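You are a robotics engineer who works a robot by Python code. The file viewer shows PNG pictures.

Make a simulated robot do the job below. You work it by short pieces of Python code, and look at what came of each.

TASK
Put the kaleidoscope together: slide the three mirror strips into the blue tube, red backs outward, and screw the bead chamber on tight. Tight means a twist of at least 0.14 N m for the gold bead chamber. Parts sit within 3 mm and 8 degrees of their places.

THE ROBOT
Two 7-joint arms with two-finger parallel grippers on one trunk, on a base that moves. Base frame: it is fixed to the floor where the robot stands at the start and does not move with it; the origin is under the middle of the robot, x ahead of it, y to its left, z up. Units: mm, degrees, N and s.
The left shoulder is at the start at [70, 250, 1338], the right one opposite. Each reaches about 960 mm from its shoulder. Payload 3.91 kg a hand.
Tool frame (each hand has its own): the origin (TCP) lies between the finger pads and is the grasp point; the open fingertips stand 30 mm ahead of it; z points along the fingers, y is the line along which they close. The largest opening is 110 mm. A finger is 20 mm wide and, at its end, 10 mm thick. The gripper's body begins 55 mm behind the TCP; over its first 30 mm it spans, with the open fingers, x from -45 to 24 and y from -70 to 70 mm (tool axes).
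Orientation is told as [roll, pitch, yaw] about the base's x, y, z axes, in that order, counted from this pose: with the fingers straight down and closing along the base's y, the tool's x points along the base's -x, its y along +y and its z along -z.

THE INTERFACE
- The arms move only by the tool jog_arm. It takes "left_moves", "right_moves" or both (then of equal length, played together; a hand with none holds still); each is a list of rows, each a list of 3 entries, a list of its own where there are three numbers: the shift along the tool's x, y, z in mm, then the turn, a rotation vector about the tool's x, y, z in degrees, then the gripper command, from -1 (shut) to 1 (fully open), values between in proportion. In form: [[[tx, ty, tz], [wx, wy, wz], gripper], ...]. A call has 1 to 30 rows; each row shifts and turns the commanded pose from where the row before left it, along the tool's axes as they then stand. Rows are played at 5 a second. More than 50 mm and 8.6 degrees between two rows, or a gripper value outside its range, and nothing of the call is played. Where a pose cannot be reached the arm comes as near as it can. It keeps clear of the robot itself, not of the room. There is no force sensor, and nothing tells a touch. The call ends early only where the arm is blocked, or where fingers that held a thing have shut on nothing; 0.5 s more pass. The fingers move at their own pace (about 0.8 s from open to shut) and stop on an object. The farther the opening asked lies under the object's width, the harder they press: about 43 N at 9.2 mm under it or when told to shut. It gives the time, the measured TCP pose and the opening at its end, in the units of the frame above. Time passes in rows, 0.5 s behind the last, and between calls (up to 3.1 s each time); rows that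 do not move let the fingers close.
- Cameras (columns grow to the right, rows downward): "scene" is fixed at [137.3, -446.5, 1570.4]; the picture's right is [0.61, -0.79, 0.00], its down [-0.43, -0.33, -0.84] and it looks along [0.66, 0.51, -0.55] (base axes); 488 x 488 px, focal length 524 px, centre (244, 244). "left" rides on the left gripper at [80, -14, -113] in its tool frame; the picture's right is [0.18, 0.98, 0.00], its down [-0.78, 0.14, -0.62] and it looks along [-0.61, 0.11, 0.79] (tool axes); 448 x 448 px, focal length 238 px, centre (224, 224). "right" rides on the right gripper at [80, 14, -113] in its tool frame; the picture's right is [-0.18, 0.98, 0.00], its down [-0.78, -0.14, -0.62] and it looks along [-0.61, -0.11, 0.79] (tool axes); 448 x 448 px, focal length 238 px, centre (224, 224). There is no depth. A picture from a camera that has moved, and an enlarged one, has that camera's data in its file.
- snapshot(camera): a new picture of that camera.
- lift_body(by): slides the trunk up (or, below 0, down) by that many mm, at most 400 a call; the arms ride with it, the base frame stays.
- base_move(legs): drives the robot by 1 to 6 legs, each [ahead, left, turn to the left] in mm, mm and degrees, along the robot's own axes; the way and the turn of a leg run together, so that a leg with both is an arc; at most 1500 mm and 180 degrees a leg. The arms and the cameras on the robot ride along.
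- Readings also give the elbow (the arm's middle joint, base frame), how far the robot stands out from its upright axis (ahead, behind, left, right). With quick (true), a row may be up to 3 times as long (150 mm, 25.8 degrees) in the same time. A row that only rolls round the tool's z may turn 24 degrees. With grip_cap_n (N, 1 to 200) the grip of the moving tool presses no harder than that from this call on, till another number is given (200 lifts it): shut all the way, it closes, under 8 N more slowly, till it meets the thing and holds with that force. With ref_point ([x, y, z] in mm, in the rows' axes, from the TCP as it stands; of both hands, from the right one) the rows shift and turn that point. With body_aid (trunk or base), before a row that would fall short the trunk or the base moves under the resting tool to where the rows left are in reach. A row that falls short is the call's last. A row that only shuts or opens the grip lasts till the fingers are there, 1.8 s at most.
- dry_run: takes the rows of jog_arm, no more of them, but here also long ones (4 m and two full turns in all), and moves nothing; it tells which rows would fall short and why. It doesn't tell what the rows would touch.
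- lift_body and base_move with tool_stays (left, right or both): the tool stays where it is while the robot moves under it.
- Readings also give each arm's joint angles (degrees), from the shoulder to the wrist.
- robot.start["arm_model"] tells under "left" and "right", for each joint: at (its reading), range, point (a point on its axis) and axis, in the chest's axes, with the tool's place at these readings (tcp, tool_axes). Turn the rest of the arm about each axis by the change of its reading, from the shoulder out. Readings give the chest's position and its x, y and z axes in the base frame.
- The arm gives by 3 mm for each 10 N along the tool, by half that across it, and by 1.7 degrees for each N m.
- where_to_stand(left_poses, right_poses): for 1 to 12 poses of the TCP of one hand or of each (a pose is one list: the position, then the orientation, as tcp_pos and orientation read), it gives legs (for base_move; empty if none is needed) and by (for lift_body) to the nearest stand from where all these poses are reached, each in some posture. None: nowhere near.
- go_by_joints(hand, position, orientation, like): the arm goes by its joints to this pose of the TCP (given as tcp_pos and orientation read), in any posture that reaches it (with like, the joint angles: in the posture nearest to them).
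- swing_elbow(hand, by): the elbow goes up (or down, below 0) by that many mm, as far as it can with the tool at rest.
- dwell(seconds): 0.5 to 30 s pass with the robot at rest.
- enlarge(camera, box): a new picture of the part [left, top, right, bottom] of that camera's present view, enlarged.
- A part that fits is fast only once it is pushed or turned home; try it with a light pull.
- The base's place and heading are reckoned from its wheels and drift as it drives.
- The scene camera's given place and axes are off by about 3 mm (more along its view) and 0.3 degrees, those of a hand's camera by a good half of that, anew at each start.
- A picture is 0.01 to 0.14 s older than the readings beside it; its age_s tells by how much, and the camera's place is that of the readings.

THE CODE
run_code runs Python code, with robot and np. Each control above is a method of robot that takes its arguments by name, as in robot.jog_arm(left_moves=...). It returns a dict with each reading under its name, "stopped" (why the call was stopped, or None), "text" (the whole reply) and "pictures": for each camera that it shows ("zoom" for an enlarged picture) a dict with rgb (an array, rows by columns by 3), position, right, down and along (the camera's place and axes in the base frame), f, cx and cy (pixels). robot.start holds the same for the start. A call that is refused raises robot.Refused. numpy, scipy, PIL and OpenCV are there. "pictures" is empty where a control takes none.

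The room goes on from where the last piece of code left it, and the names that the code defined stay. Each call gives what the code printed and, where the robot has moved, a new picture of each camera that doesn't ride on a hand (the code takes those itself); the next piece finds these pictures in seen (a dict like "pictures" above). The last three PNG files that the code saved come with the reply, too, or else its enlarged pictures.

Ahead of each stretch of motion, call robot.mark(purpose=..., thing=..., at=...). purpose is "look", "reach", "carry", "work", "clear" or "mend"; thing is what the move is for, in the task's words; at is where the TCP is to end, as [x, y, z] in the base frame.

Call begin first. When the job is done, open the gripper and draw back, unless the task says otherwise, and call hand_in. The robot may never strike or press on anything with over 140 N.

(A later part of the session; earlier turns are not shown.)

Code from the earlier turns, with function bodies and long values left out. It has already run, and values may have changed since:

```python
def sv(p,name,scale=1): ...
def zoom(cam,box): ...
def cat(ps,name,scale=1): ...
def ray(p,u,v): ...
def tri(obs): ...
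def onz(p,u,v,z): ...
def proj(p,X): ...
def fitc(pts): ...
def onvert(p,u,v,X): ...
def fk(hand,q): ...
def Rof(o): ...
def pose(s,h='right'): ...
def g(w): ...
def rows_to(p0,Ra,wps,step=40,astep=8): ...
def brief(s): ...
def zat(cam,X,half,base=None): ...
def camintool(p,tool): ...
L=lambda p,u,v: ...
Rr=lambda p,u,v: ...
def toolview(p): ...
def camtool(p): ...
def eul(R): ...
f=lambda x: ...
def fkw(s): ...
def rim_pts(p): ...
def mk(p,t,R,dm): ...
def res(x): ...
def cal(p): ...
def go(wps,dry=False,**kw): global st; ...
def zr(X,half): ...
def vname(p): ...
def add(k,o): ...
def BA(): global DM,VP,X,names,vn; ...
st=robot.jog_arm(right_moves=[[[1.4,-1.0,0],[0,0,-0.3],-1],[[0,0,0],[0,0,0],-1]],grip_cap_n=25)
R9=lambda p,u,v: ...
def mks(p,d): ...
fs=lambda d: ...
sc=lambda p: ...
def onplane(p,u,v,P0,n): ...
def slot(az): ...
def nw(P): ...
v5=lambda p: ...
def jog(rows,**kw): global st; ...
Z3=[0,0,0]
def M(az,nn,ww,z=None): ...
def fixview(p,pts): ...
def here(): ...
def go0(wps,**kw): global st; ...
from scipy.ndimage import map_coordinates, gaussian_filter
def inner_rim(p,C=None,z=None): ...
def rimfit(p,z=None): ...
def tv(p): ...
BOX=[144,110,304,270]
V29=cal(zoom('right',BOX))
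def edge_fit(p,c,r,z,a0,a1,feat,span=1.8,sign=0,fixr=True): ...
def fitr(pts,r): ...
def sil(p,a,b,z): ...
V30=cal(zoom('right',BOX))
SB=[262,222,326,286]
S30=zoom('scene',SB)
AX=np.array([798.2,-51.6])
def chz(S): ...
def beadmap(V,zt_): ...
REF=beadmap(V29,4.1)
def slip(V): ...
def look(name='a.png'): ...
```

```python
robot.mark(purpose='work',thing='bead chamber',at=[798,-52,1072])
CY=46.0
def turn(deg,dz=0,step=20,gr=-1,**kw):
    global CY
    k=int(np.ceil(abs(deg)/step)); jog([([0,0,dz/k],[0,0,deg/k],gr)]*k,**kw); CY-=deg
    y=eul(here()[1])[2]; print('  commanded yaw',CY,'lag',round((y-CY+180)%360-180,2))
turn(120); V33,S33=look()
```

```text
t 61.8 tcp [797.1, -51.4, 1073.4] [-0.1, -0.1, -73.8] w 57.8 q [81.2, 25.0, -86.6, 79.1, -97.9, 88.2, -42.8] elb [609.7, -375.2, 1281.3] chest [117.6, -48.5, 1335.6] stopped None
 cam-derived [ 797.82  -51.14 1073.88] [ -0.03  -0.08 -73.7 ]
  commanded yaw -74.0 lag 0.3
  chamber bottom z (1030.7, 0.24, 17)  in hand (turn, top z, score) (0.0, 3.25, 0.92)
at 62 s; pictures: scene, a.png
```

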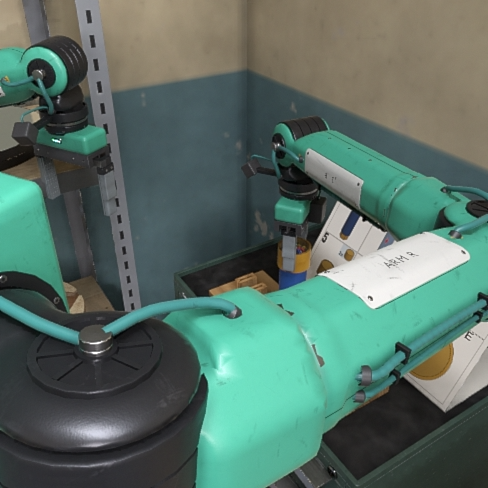

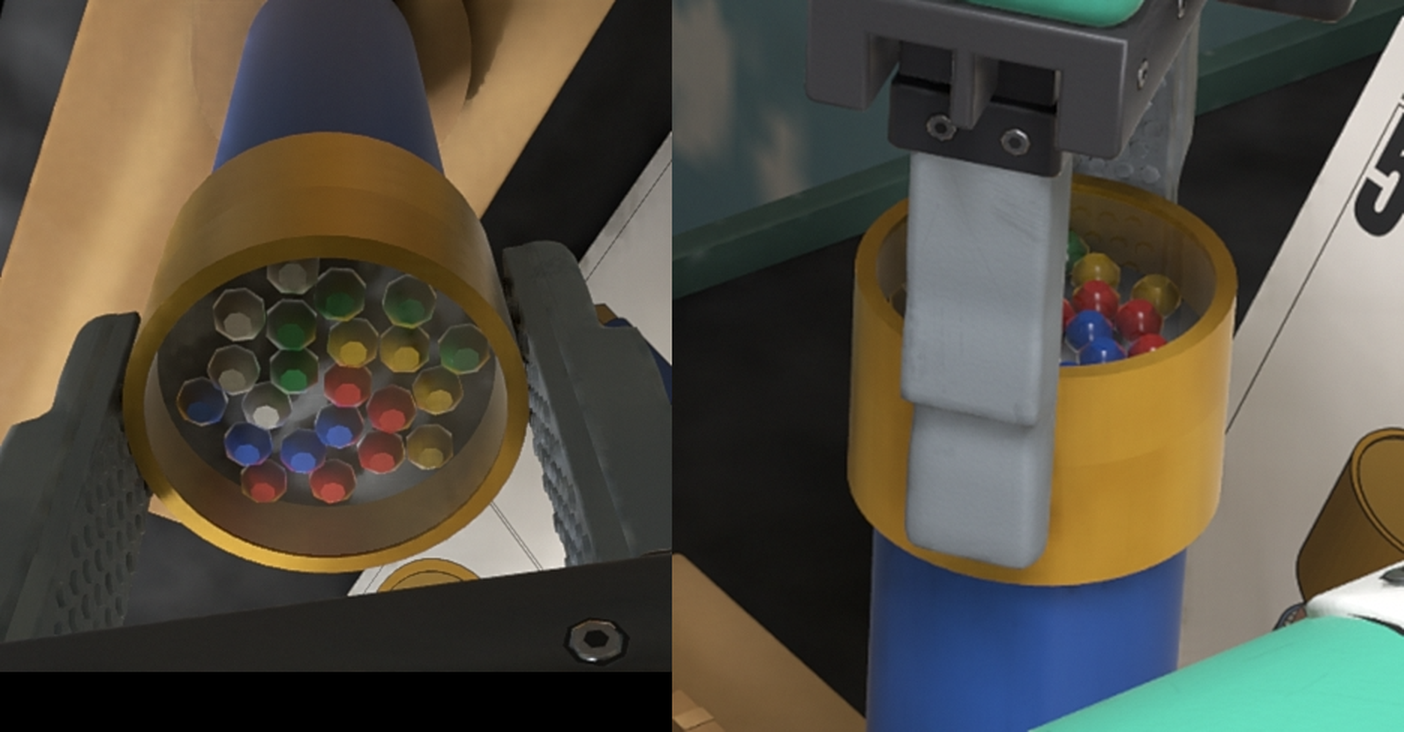

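```python
robot.mark(purpose='work',thing='bead chamber',at=[798,-52,1072])
turn(100,dz=0.3); V34,S34=look('a.png')
turn(105,dz=0.3,step=21); V35,S35=look('b.png')
```

```text
t 63.2 tcp [795.5, -50.7, 1072.4] [0.3, 0.0, -173.6] w 57.8 q [78.3, 24.6, -82.1, 79.1, -101.4, 91.0, 56.7] elb [607.5, -372.9, 1260.8] chest [117.3, -48.7, 1336.1] stopped None
 cam-derived [ 796.38  -50.61 1073.19] [   0.36    0.01 -173.57]
  commanded yaw -174.0 lag 0.43
  chamber bottom z (1030.85, 0.27, 17)  in hand (turn, top z, score) (-1.0, 3.5, 0.94)
t 64.8 tcp [795.5, -50.5, 1072.4] [-0.2, 0.2, 81.2] w 57.8 q [74.1, 23.8, -75.3, 79.1, -106.2, 95.0, 160.8] elb [600.6, -369.0, 1238.5] chest [117.4, -48.6, 1336.1] stopped None
 cam-derived [ 795.73  -50.1  1072.93] [-0.05  0.18 81.27]
  commanded yaw -279.0 lag 0.27
  chamber bottom z (1029.3, 0.17, 17)  in hand (turn, top z, score) (-0.5, 3.75, 0.98)
at 65 s; pictures: scene, a.png, b.png
```

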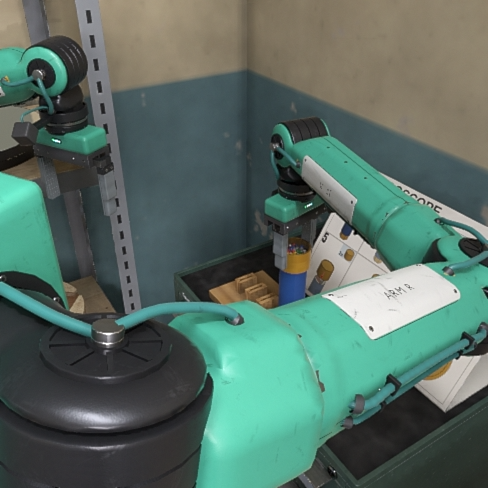

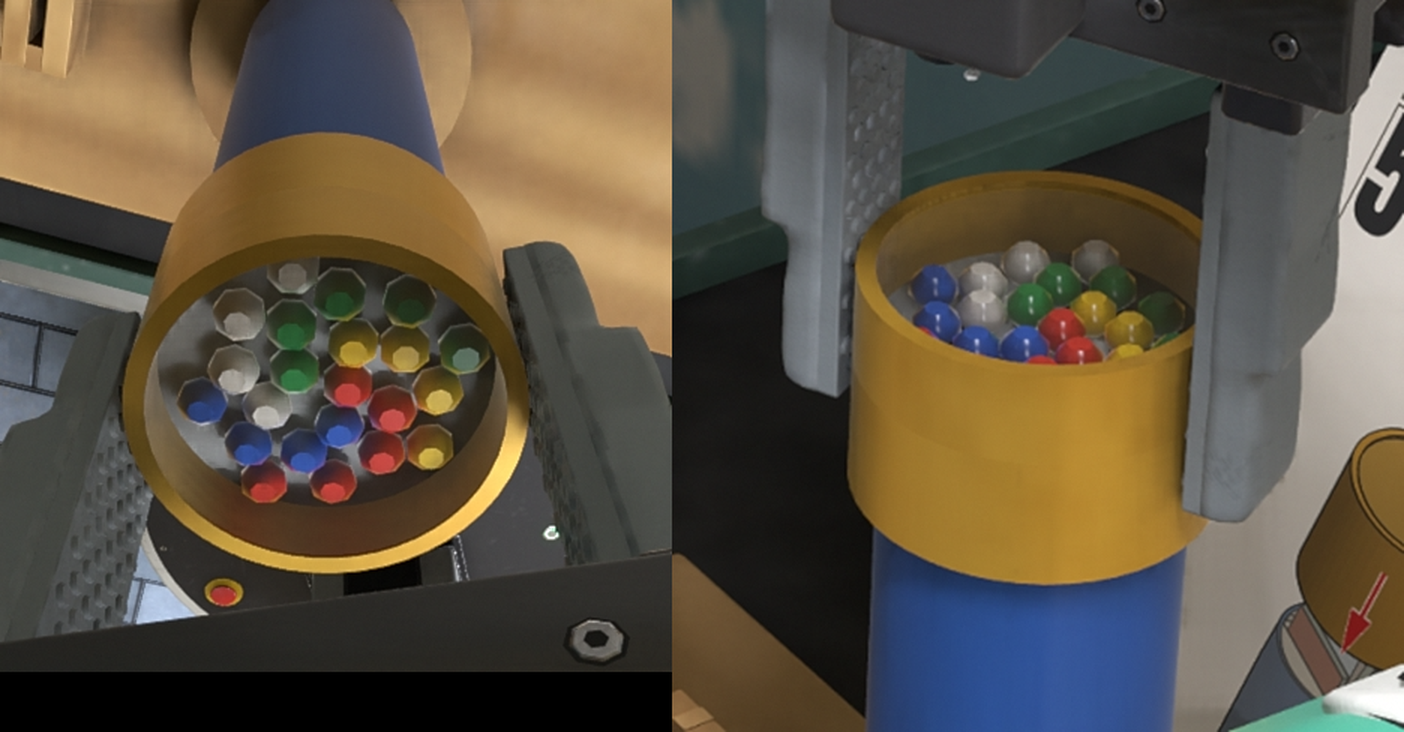

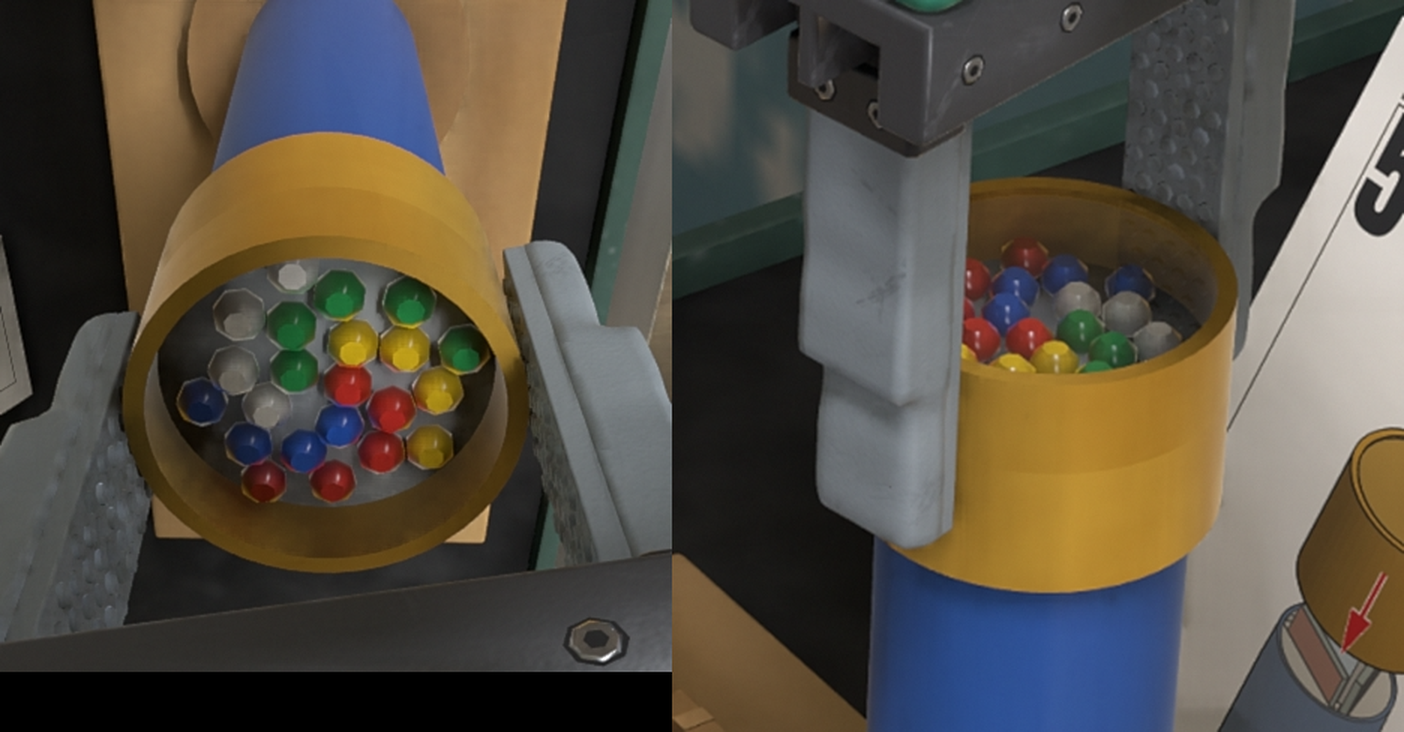

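```python
robot.mark(purpose='work',thing='bead chamber',at=[798,-52,1072])
t,R=here(); d=R.T@np.array([0.6,-0.7,0])
jog([(Z3,Z3,g(72))]+[(d if i==0 else Z3,[0,0,-325/14],g(72)) for i in range(14)]); CY+=325
V36,S36=look()
```

```text
t 68.5 tcp [796.5, -51.5, 1071.1] [-0.1, 0.0, 46.2] w 71.6 q [83.1, 25.1, -90.0, 79.2, -95.9, 85.9, -162.5] elb [610.0, -374.1, 1290.4] chest [117.0, -49.0, 1336.0] stopped None
 cam-derived [ 797.46  -51.01 1071.4 ] [-0.09  0.01 46.23]
  chamber bottom z (1029.15, 0.08, 17)  in hand (turn, top z, score) (-35.5, 2.25, 0.95)
at 68 s; pictures: scene, a.png
```

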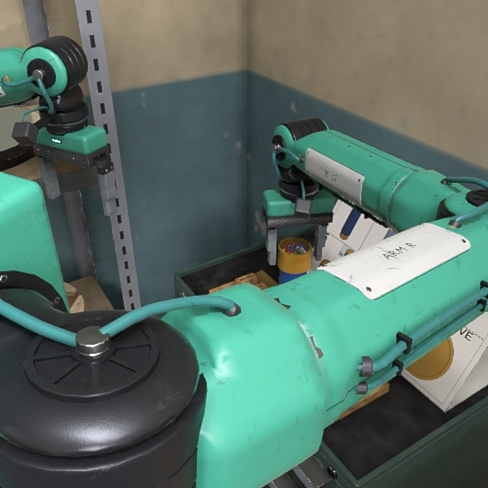

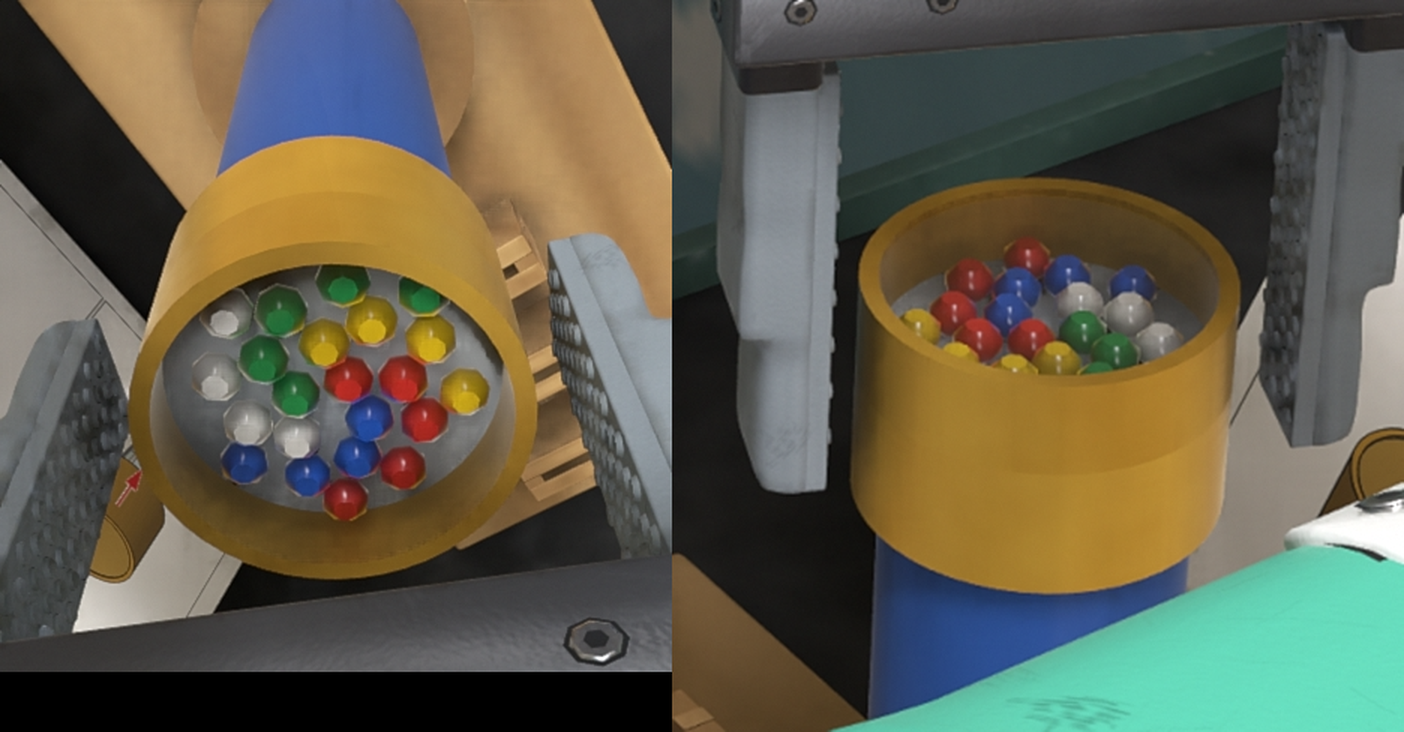

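```python
robot.mark(purpose='work',thing='bead chamber',at=[798,-52,1069])
jog([([0,0.5,0],Z3,-1)]+[([0,0,0.25],[0,0,20],-1)]*8,grip_cap_n=8); CY-=160
print('lag',round((eul(here()[1])[2]-CY+180)%360-180,2))
V37,S37=look()
```

```text
t 71.9 tcp [795.3, -52.3, 1071.1] [0.1, -0.4, -114.1] w 58.7 q [80.0, 24.9, -85.3, 79.0, -99.1, 88.9, -2.5] elb [606.0, -375.1, 1275.9] chest [117.6, -48.2, 1336.4] stopped None
 cam-derived [ 796.49  -51.81 1070.55] [   0.08   -0.31 -114.06]
lag -0.06
  chamber bottom z (1028.85, 0.21, 17)  in hand (turn, top z, score) (-35.0, 1.75, 0.85)
at 72 s; pictures: scene, a.png
```

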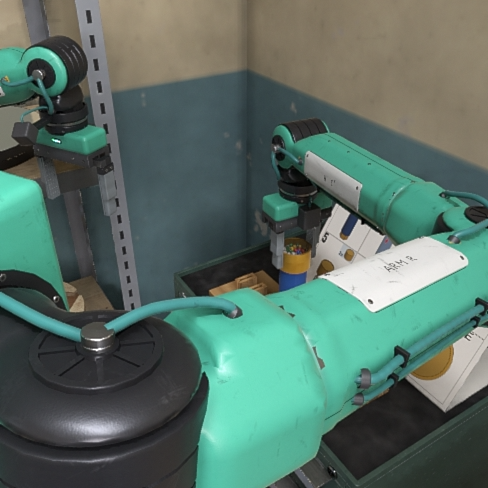

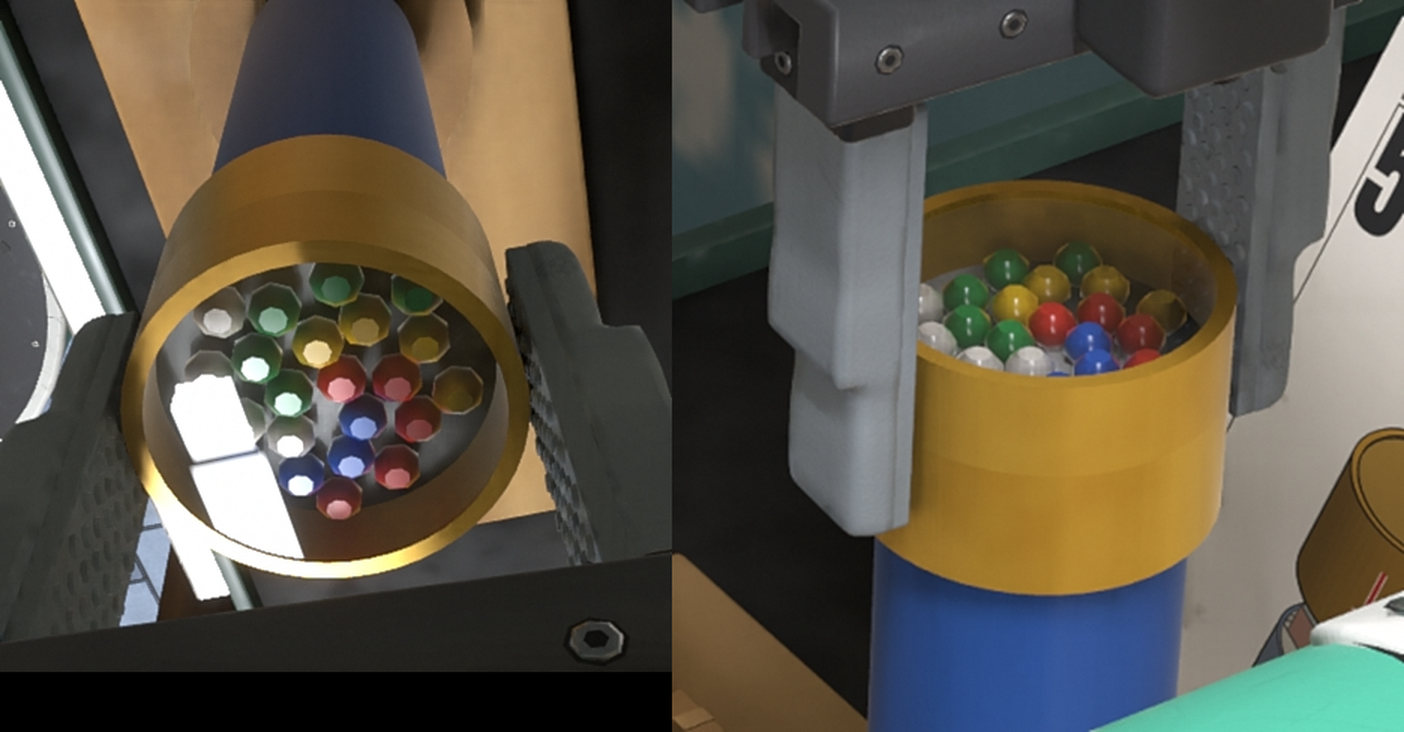

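```python
robot.mark(purpose='work',thing='bead chamber',at=[798,-52,1069])
turn(165,dz=0.6,step=21); V38,S38=look()
```

```text
t 73.9 tcp [796.7, -50.8, 1069.0] [-0.2, 0.3, 81.0] w 58.7 q [73.9, 23.9, -75.5, 79.1, -106.3, 94.6, 161.1] elb [600.2, -367.0, 1236.8] chest [118.0, -47.9, 1336.4] stopped None
 cam-derived [ 796.64  -50.23 1069.03] [-0.13  0.27 81.03]
  commanded yaw -279.0 lag 0.03
  chamber bottom z (1027.55, 0.1, 16)  in hand (turn, top z, score) (-35.0, 3.0, 0.94)
at 74 s; pictures: scene, a.png
```

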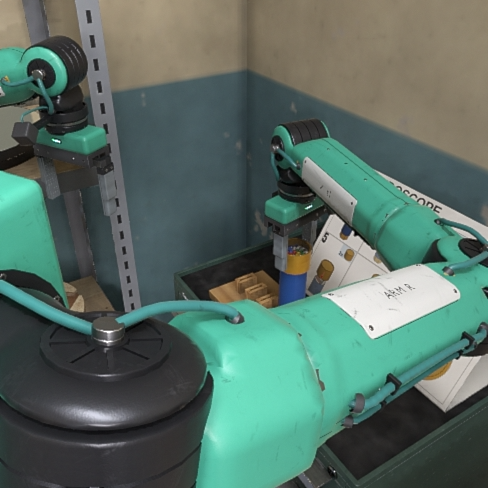

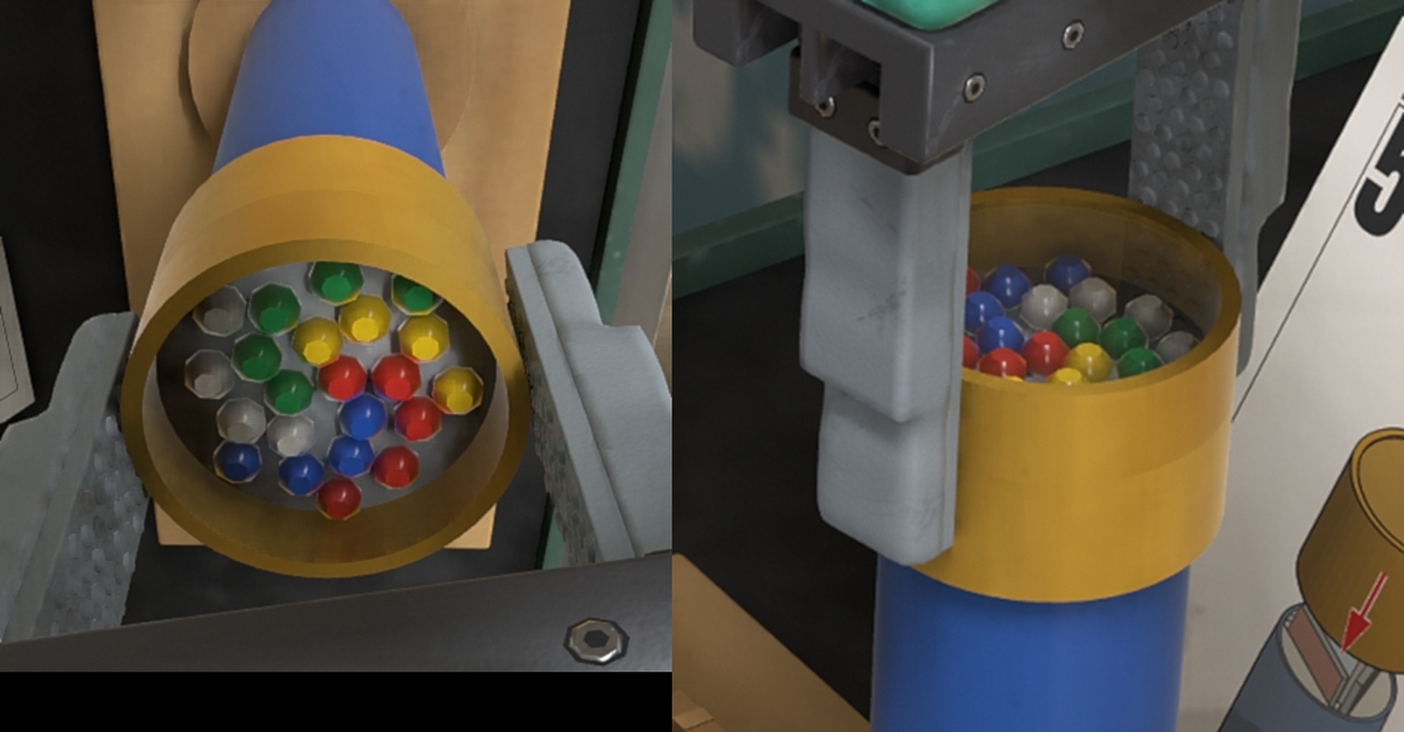

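```python
robot.mark(purpose='work',thing='bead chamber',at=[798,-52,1068])
def rewind():
    global CY
    jog([(Z3,Z3,g(72))]+[(Z3,[0,0,-325/14],g(72)) for i in range(14)]); CY+=325
def regrip_turn(deg):
    global CY
    k=int(np.ceil(deg/20)); jog([(Z3,Z3,-1)]+[([0,0,2*deg/360/k],[0,0,deg/k],-1)]*k); CY-=deg
    print('lag',round((eul(here()[1])[2]-CY+180)%360-180,2))
rewind(); V39,S39=look('a.png')
regrip_turn(160); V40,S40=look('b.png')
```

```text
t 77.5 tcp [797.1, -51.1, 1067.8] [-0.1, 0.1, 46.2] w 72.5 q [83.0, 25.1, -90.3, 79.2, -95.9, 85.6, -162.4] elb [612.0, -376.8, 1288.7] chest [118.0, -48.1, 1336.4] stopped None
 cam-derived [ 797.1   -50.62 1068.37] [-0.03  0.1  46.25]
  chamber bottom z (1027.55, 0.06, 17)  in hand (turn, top z, score) (-71.0, -0.75, 0.85)
t 80.8 tcp [797.3, -52.6, 1067.4] [-0.2, -0.2, -114.2] w 59.6 q [79.6, 24.8, -85.1, 78.8, -99.3, 88.7, -2.7] elb [608.6, -374.6, 1270.3] chest [118.3, -48.1, 1337.4] stopped None
 cam-derived [ 798.58  -52.04 1067.65] [  -0.14   -0.2  -114.11]
lag -0.11
  chamber bottom z (1027.1, 0.04, 17)  in hand (turn, top z, score) (-69.0, 0.0, 0.8)
at 81 s; pictures: scene, a.png, b.png
```

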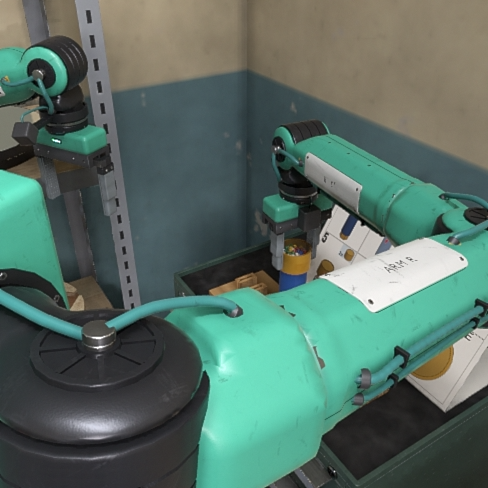

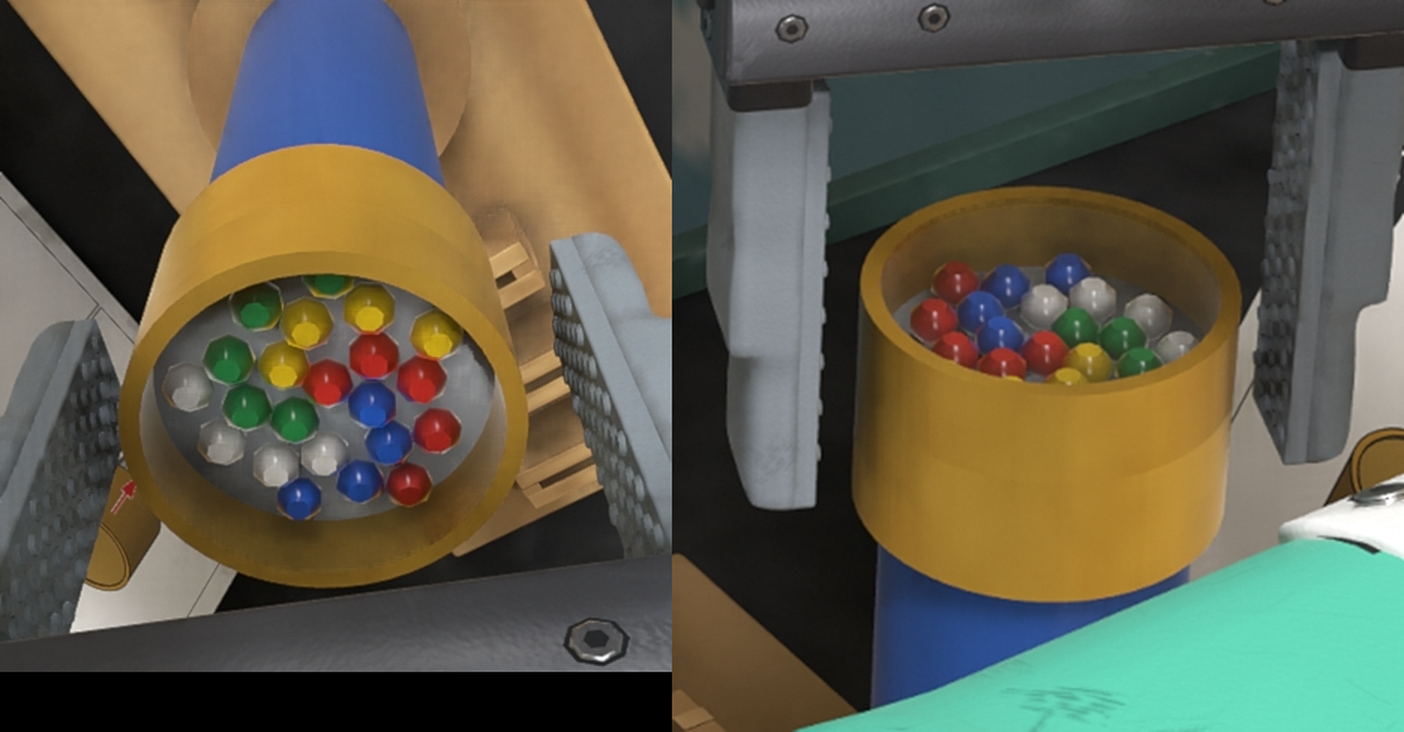

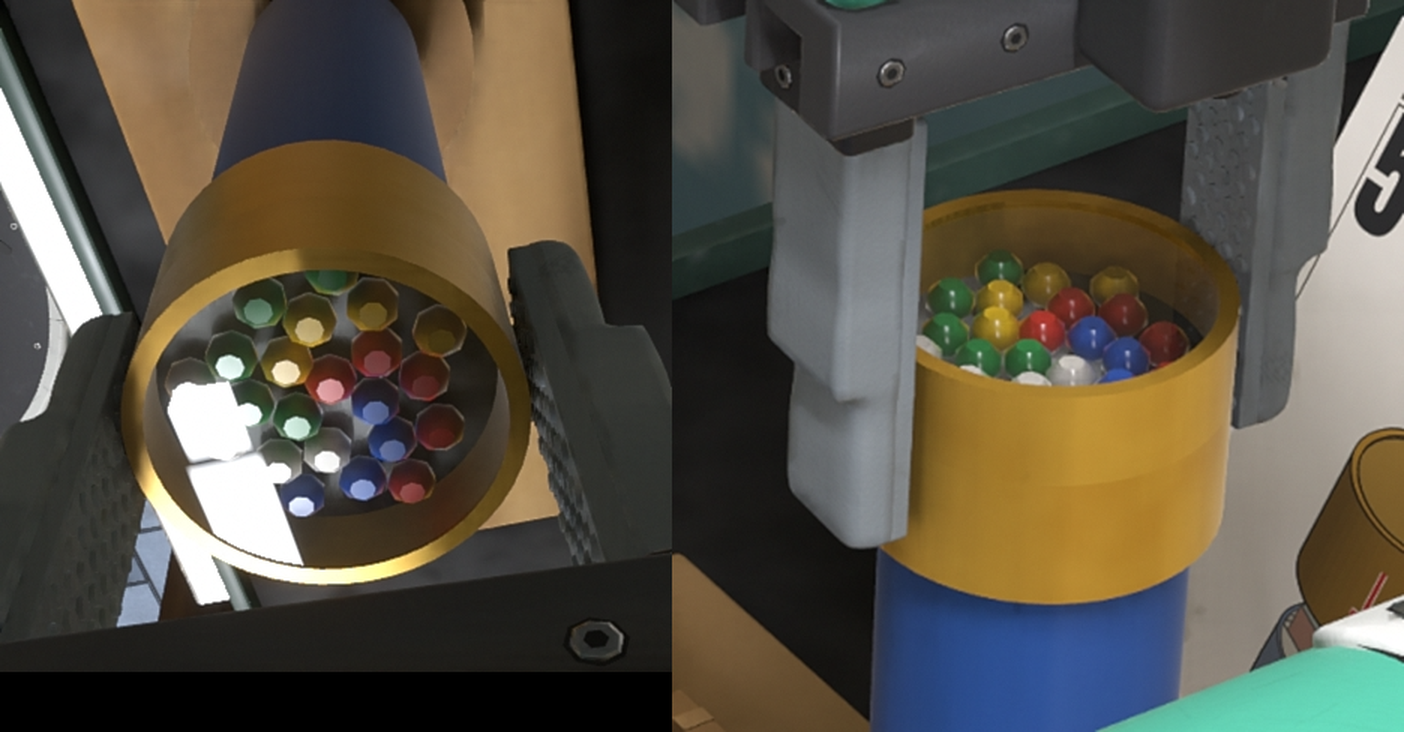

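```python
robot.mark(purpose='work',thing='bead chamber',at=[798,-52,1066])
def run_on(total,chunk,ref):
    done=0
    while done<total-0.1:
        d=min(chunk,total-done); turn(d,dz=1.8*d/360); done+=d
        V,S=look(); s_=slip(V)[0]; lag=(eul(here()[1])[2]-CY+180)%360-180
        if abs((s_-ref+180)%360-180)>3.5 or st['stopped'] or lag>0.6: print('resistance after',done); break
    return V,S
V41,S41=run_on(165,55,-69.5)
```

```text
t 81.8 tcp [797.4, -52.9, 1067.2] [-0.1, -0.2, -169.1] w 59.6 q [77.8, 24.8, -82.3, 79.0, -101.4, 90.1, 51.8] elb [607.4, -377.3, 1264.6] chest [118.2, -48.0, 1337.4] stopped None
 cam-derived [ 797.42  -52.56 1068.02] [  -0.06   -0.14 -169.02]
  commanded yaw -169.0 lag -0.02
  chamber bottom z (1026.85, 0.17, 17)  in hand (turn, top z, score) (-71.0, -0.5, 0.9)
t 82.8 tcp [797.2, -52.2, 1066.9] [0.2, -0.1, 135.9] w 59.6 q [75.8, 24.4, -79.0, 78.9, -103.7, 92.2, 106.4] elb [604.9, -369.8, 1247.5] chest [118.3, -48.0, 1337.4] stopped None
 cam-derived [ 797.27  -51.21 1066.84] [  0.23  -0.1  135.97]
  commanded yaw -224.0 lag -0.03
  chamber bottom z (1026.55, 0.08, 9)  in hand (turn, top z, score) (-70.5, -0.25, 0.87)
t 83.9 tcp [796.8, -50.0, 1065.7] [0.0, -0.2, 80.8] w 59.6 q [73.9, 24.1, -76.2, 78.9, -105.9, 93.7, 161.1] elb [599.4, -370.0, 1241.0] chest [118.0, -47.9, 1337.8] stopped None
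 cam-derived [ 797.28  -49.91 1066.1 ] [ 0.06 -0.14 80.85]
  commanded yaw -279.0 lag -0.15
  chamber bottom z (1026.1, 0.08, 15)  in hand (turn, top z, score) (-71.5, -0.25, 0.92)
at 84 s; pictures: scene, a.png
```

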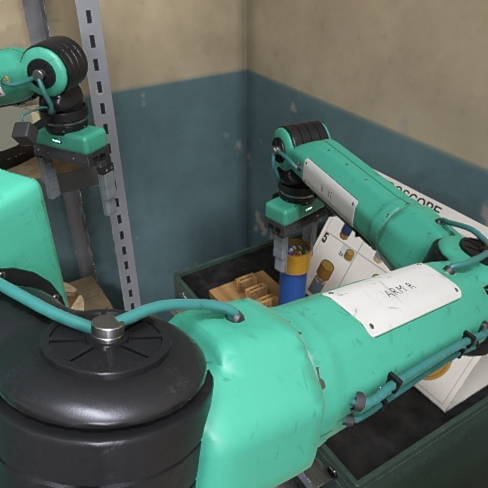

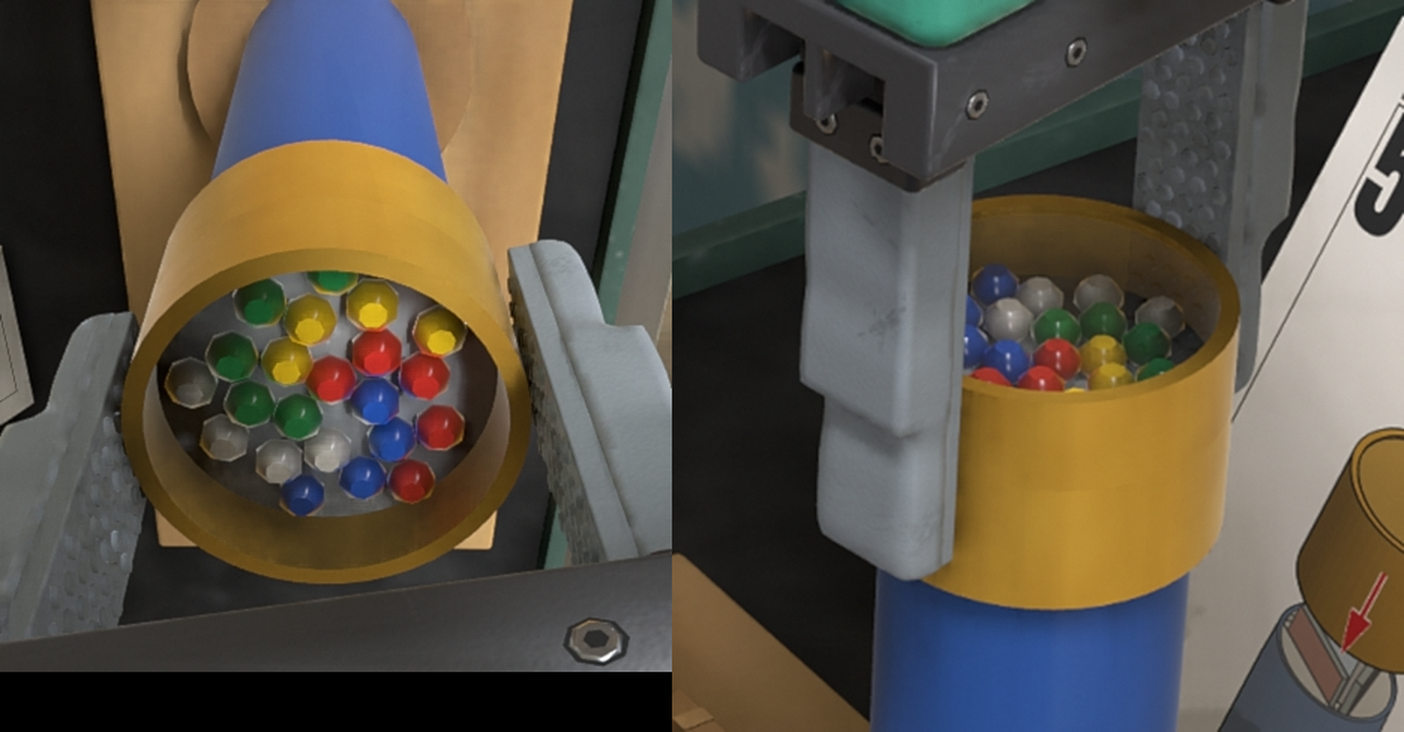

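```python
robot.mark(purpose='work',thing='bead chamber',at=[798,-52,1065])
rewind(); V42,S42=look('b.png'); ref=slip(V42)[0]
regrip_turn(80); V43,S43=look()
if abs(slip(V43)[0]-ref)<=3.5 and not st['stopped']:
    V43,S43=run_on(245,62,ref)
```

```text
t 87.6 tcp [796.9, -50.3, 1065.8] [0.0, -0.1, 46.2] w 72.3 q [83.0, 25.0, -90.7, 79.0, -95.8, 85.1, -162.4] elb [608.0, -373.1, 1292.8] chest [118.2, -47.9, 1337.9] stopped None
 cam-derived [ 797.62  -50.27 1066.25] [ 0.   -0.01 46.16]
  chamber bottom z (1025.75, 0.02, 10)  in hand (turn, top z, score) (-105.5, 0.5, 0.93)
t 90.6 tcp [795.6, -51.6, 1065.7] [0.0, 0.1, -34.1] w 59.4 q [81.2, 25.2, -87.9, 79.2, -97.6, 86.6, -82.5] elb [606.3, -375.9, 1281.9] chest [118.2, -47.8, 1337.9] stopped None
 cam-derived [ 797.31  -51.62 1066.11] [  0.11   0.14 -34.02]
lag -0.02
  chamber bottom z (1025.15, 0.07, 12)  in hand (turn, top z, score) (-106.0, -1.25, 0.83)
t 91.9 tcp [795.2, -52.1, 1065.9] [0.0, 0.1, -95.5] w 59.4 q [80.4, 25.2, -86.8, 79.4, -98.6, 87.3, -20.9] elb [607.9, -375.8, 1278.5] chest [118.6, -48.0, 1337.8] stopped None
 cam-derived [ 796.44  -51.77 1066.3 ] [  0.08   0.11 -95.44]
  commanded yaw -96.0 lag 0.56
  chamber bottom z (1024.32, 0.06, 14)  in hand (turn, top z, score) (-137.5, -2.75, 0.86)
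resistance after 62
at 92 s; pictures: scene, b.png, a.png
```

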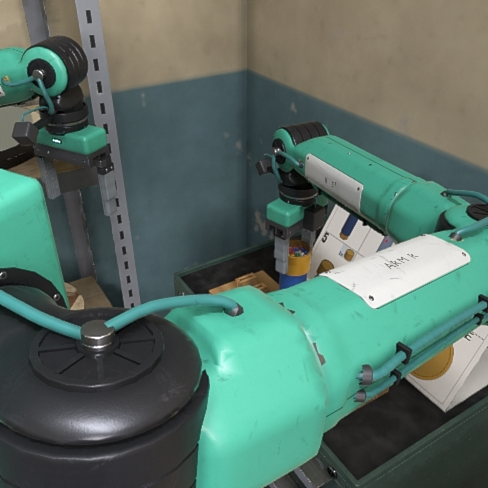

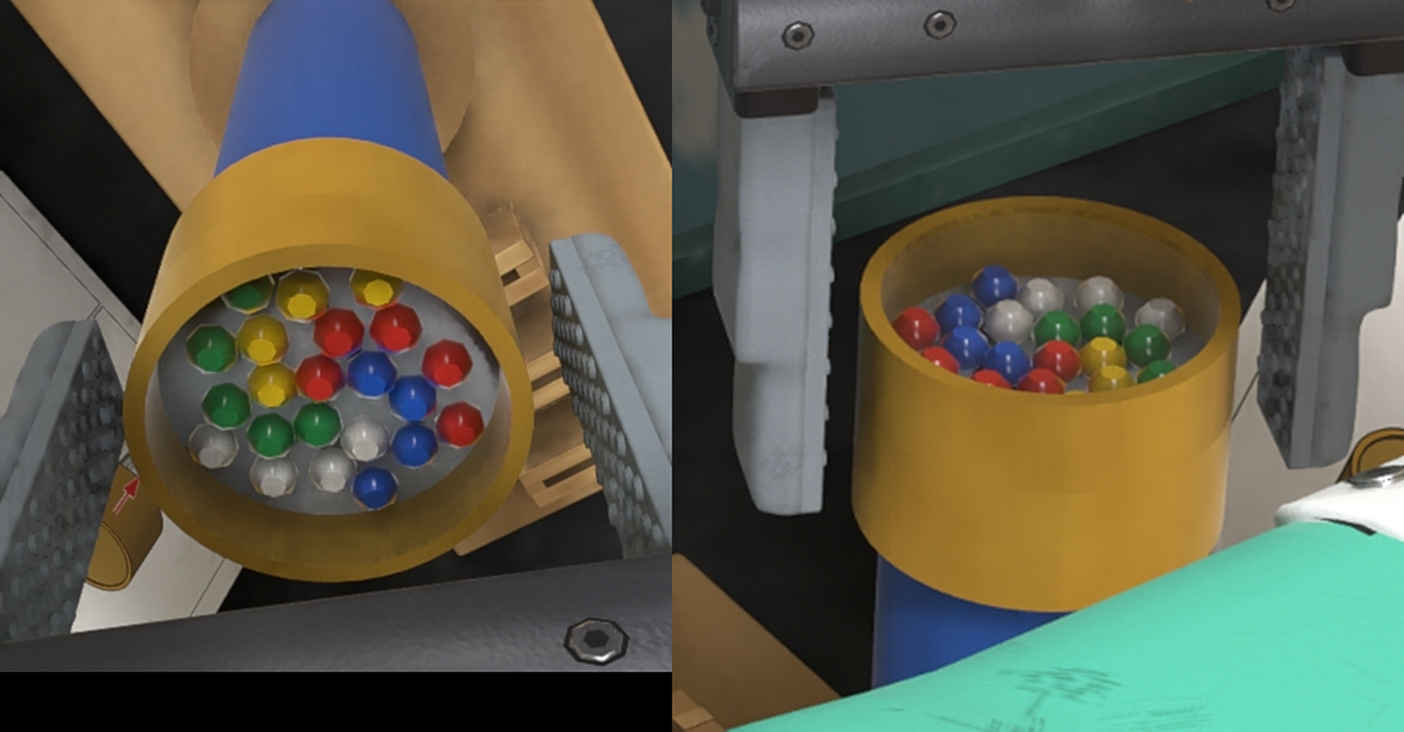

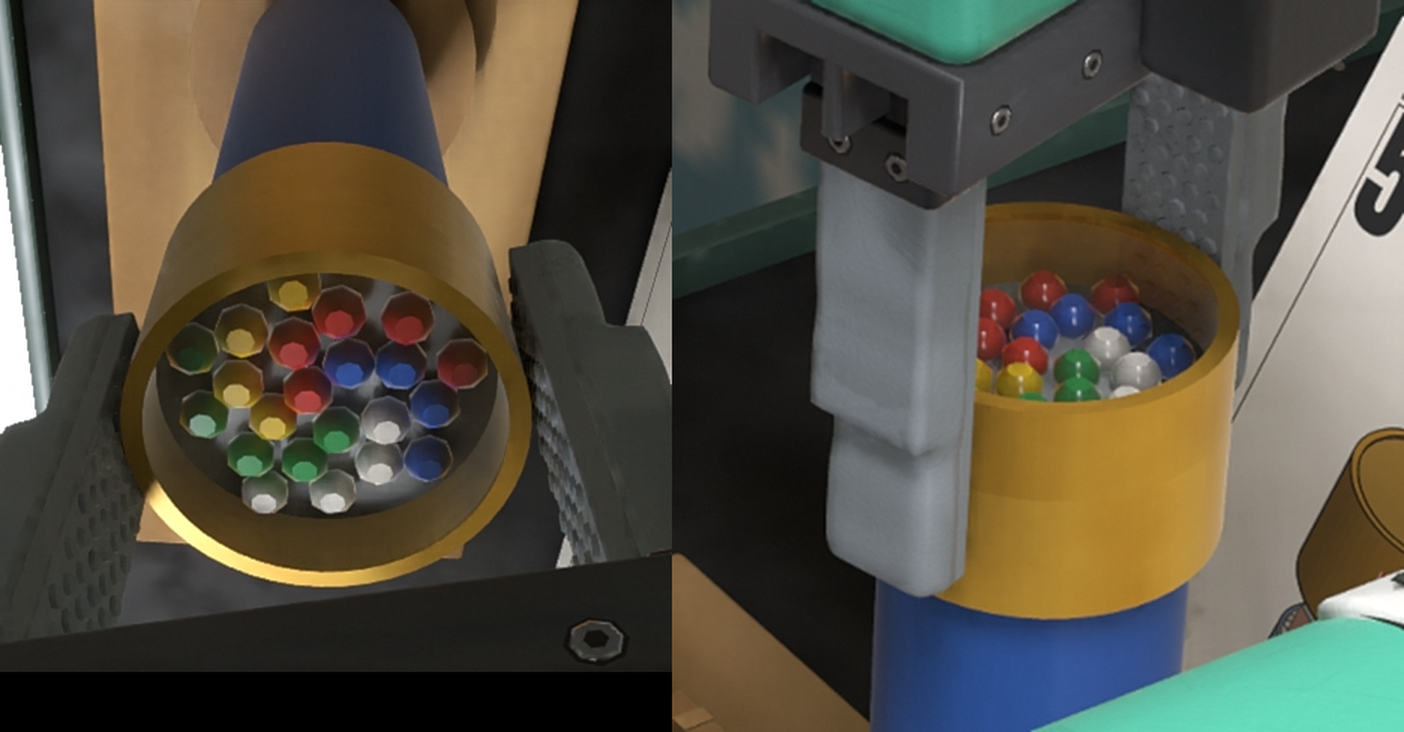

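```python
A_=cal(robot.snapshot(camera='right')['pictures']['right']); Az=cal(zoom('right',[100,20,340,260])); ya=eul(here()[1])[2]; Sa=zoom('scene',SB)
robot.mark(purpose='clear',thing='bead chamber',at=[797,-52,1066])
jog([(Z3,Z3,g(84))])
B_=cal(robot.snapshot(camera='right')['pictures']['right']); Bz=cal(zoom('right',[100,20,340,260])); yb=eul(here()[1])[2]; Sb=zoom('scene',SB)
print('spring-back',ya-yb,'deg ->',(ya-yb)/1.7,'N m', chz(Sb))
cat([Sa,Sb],'a.png',2); cat([A_,B_],'b.png',2)
```

```text
t 92.6 tcp [794.9, -52.5, 1065.7] [0.0, 0.1, -96.0] w 84.4 q [80.4, 25.3, -86.8, 79.4, -98.5, 87.3, -20.5] elb [609.4, -373.4, 1275.4] chest [118.2, -47.9, 1337.8] stopped None
 cam-derived [ 795.76  -52.21 1065.73] [  0.05   0.09 -95.93]
spring-back 0.4848348252269261 deg -> 0.2851969560158389 N m (1025.1, 0.08, 16)
at 93 s; pictures: scene, a.png, b.png
```

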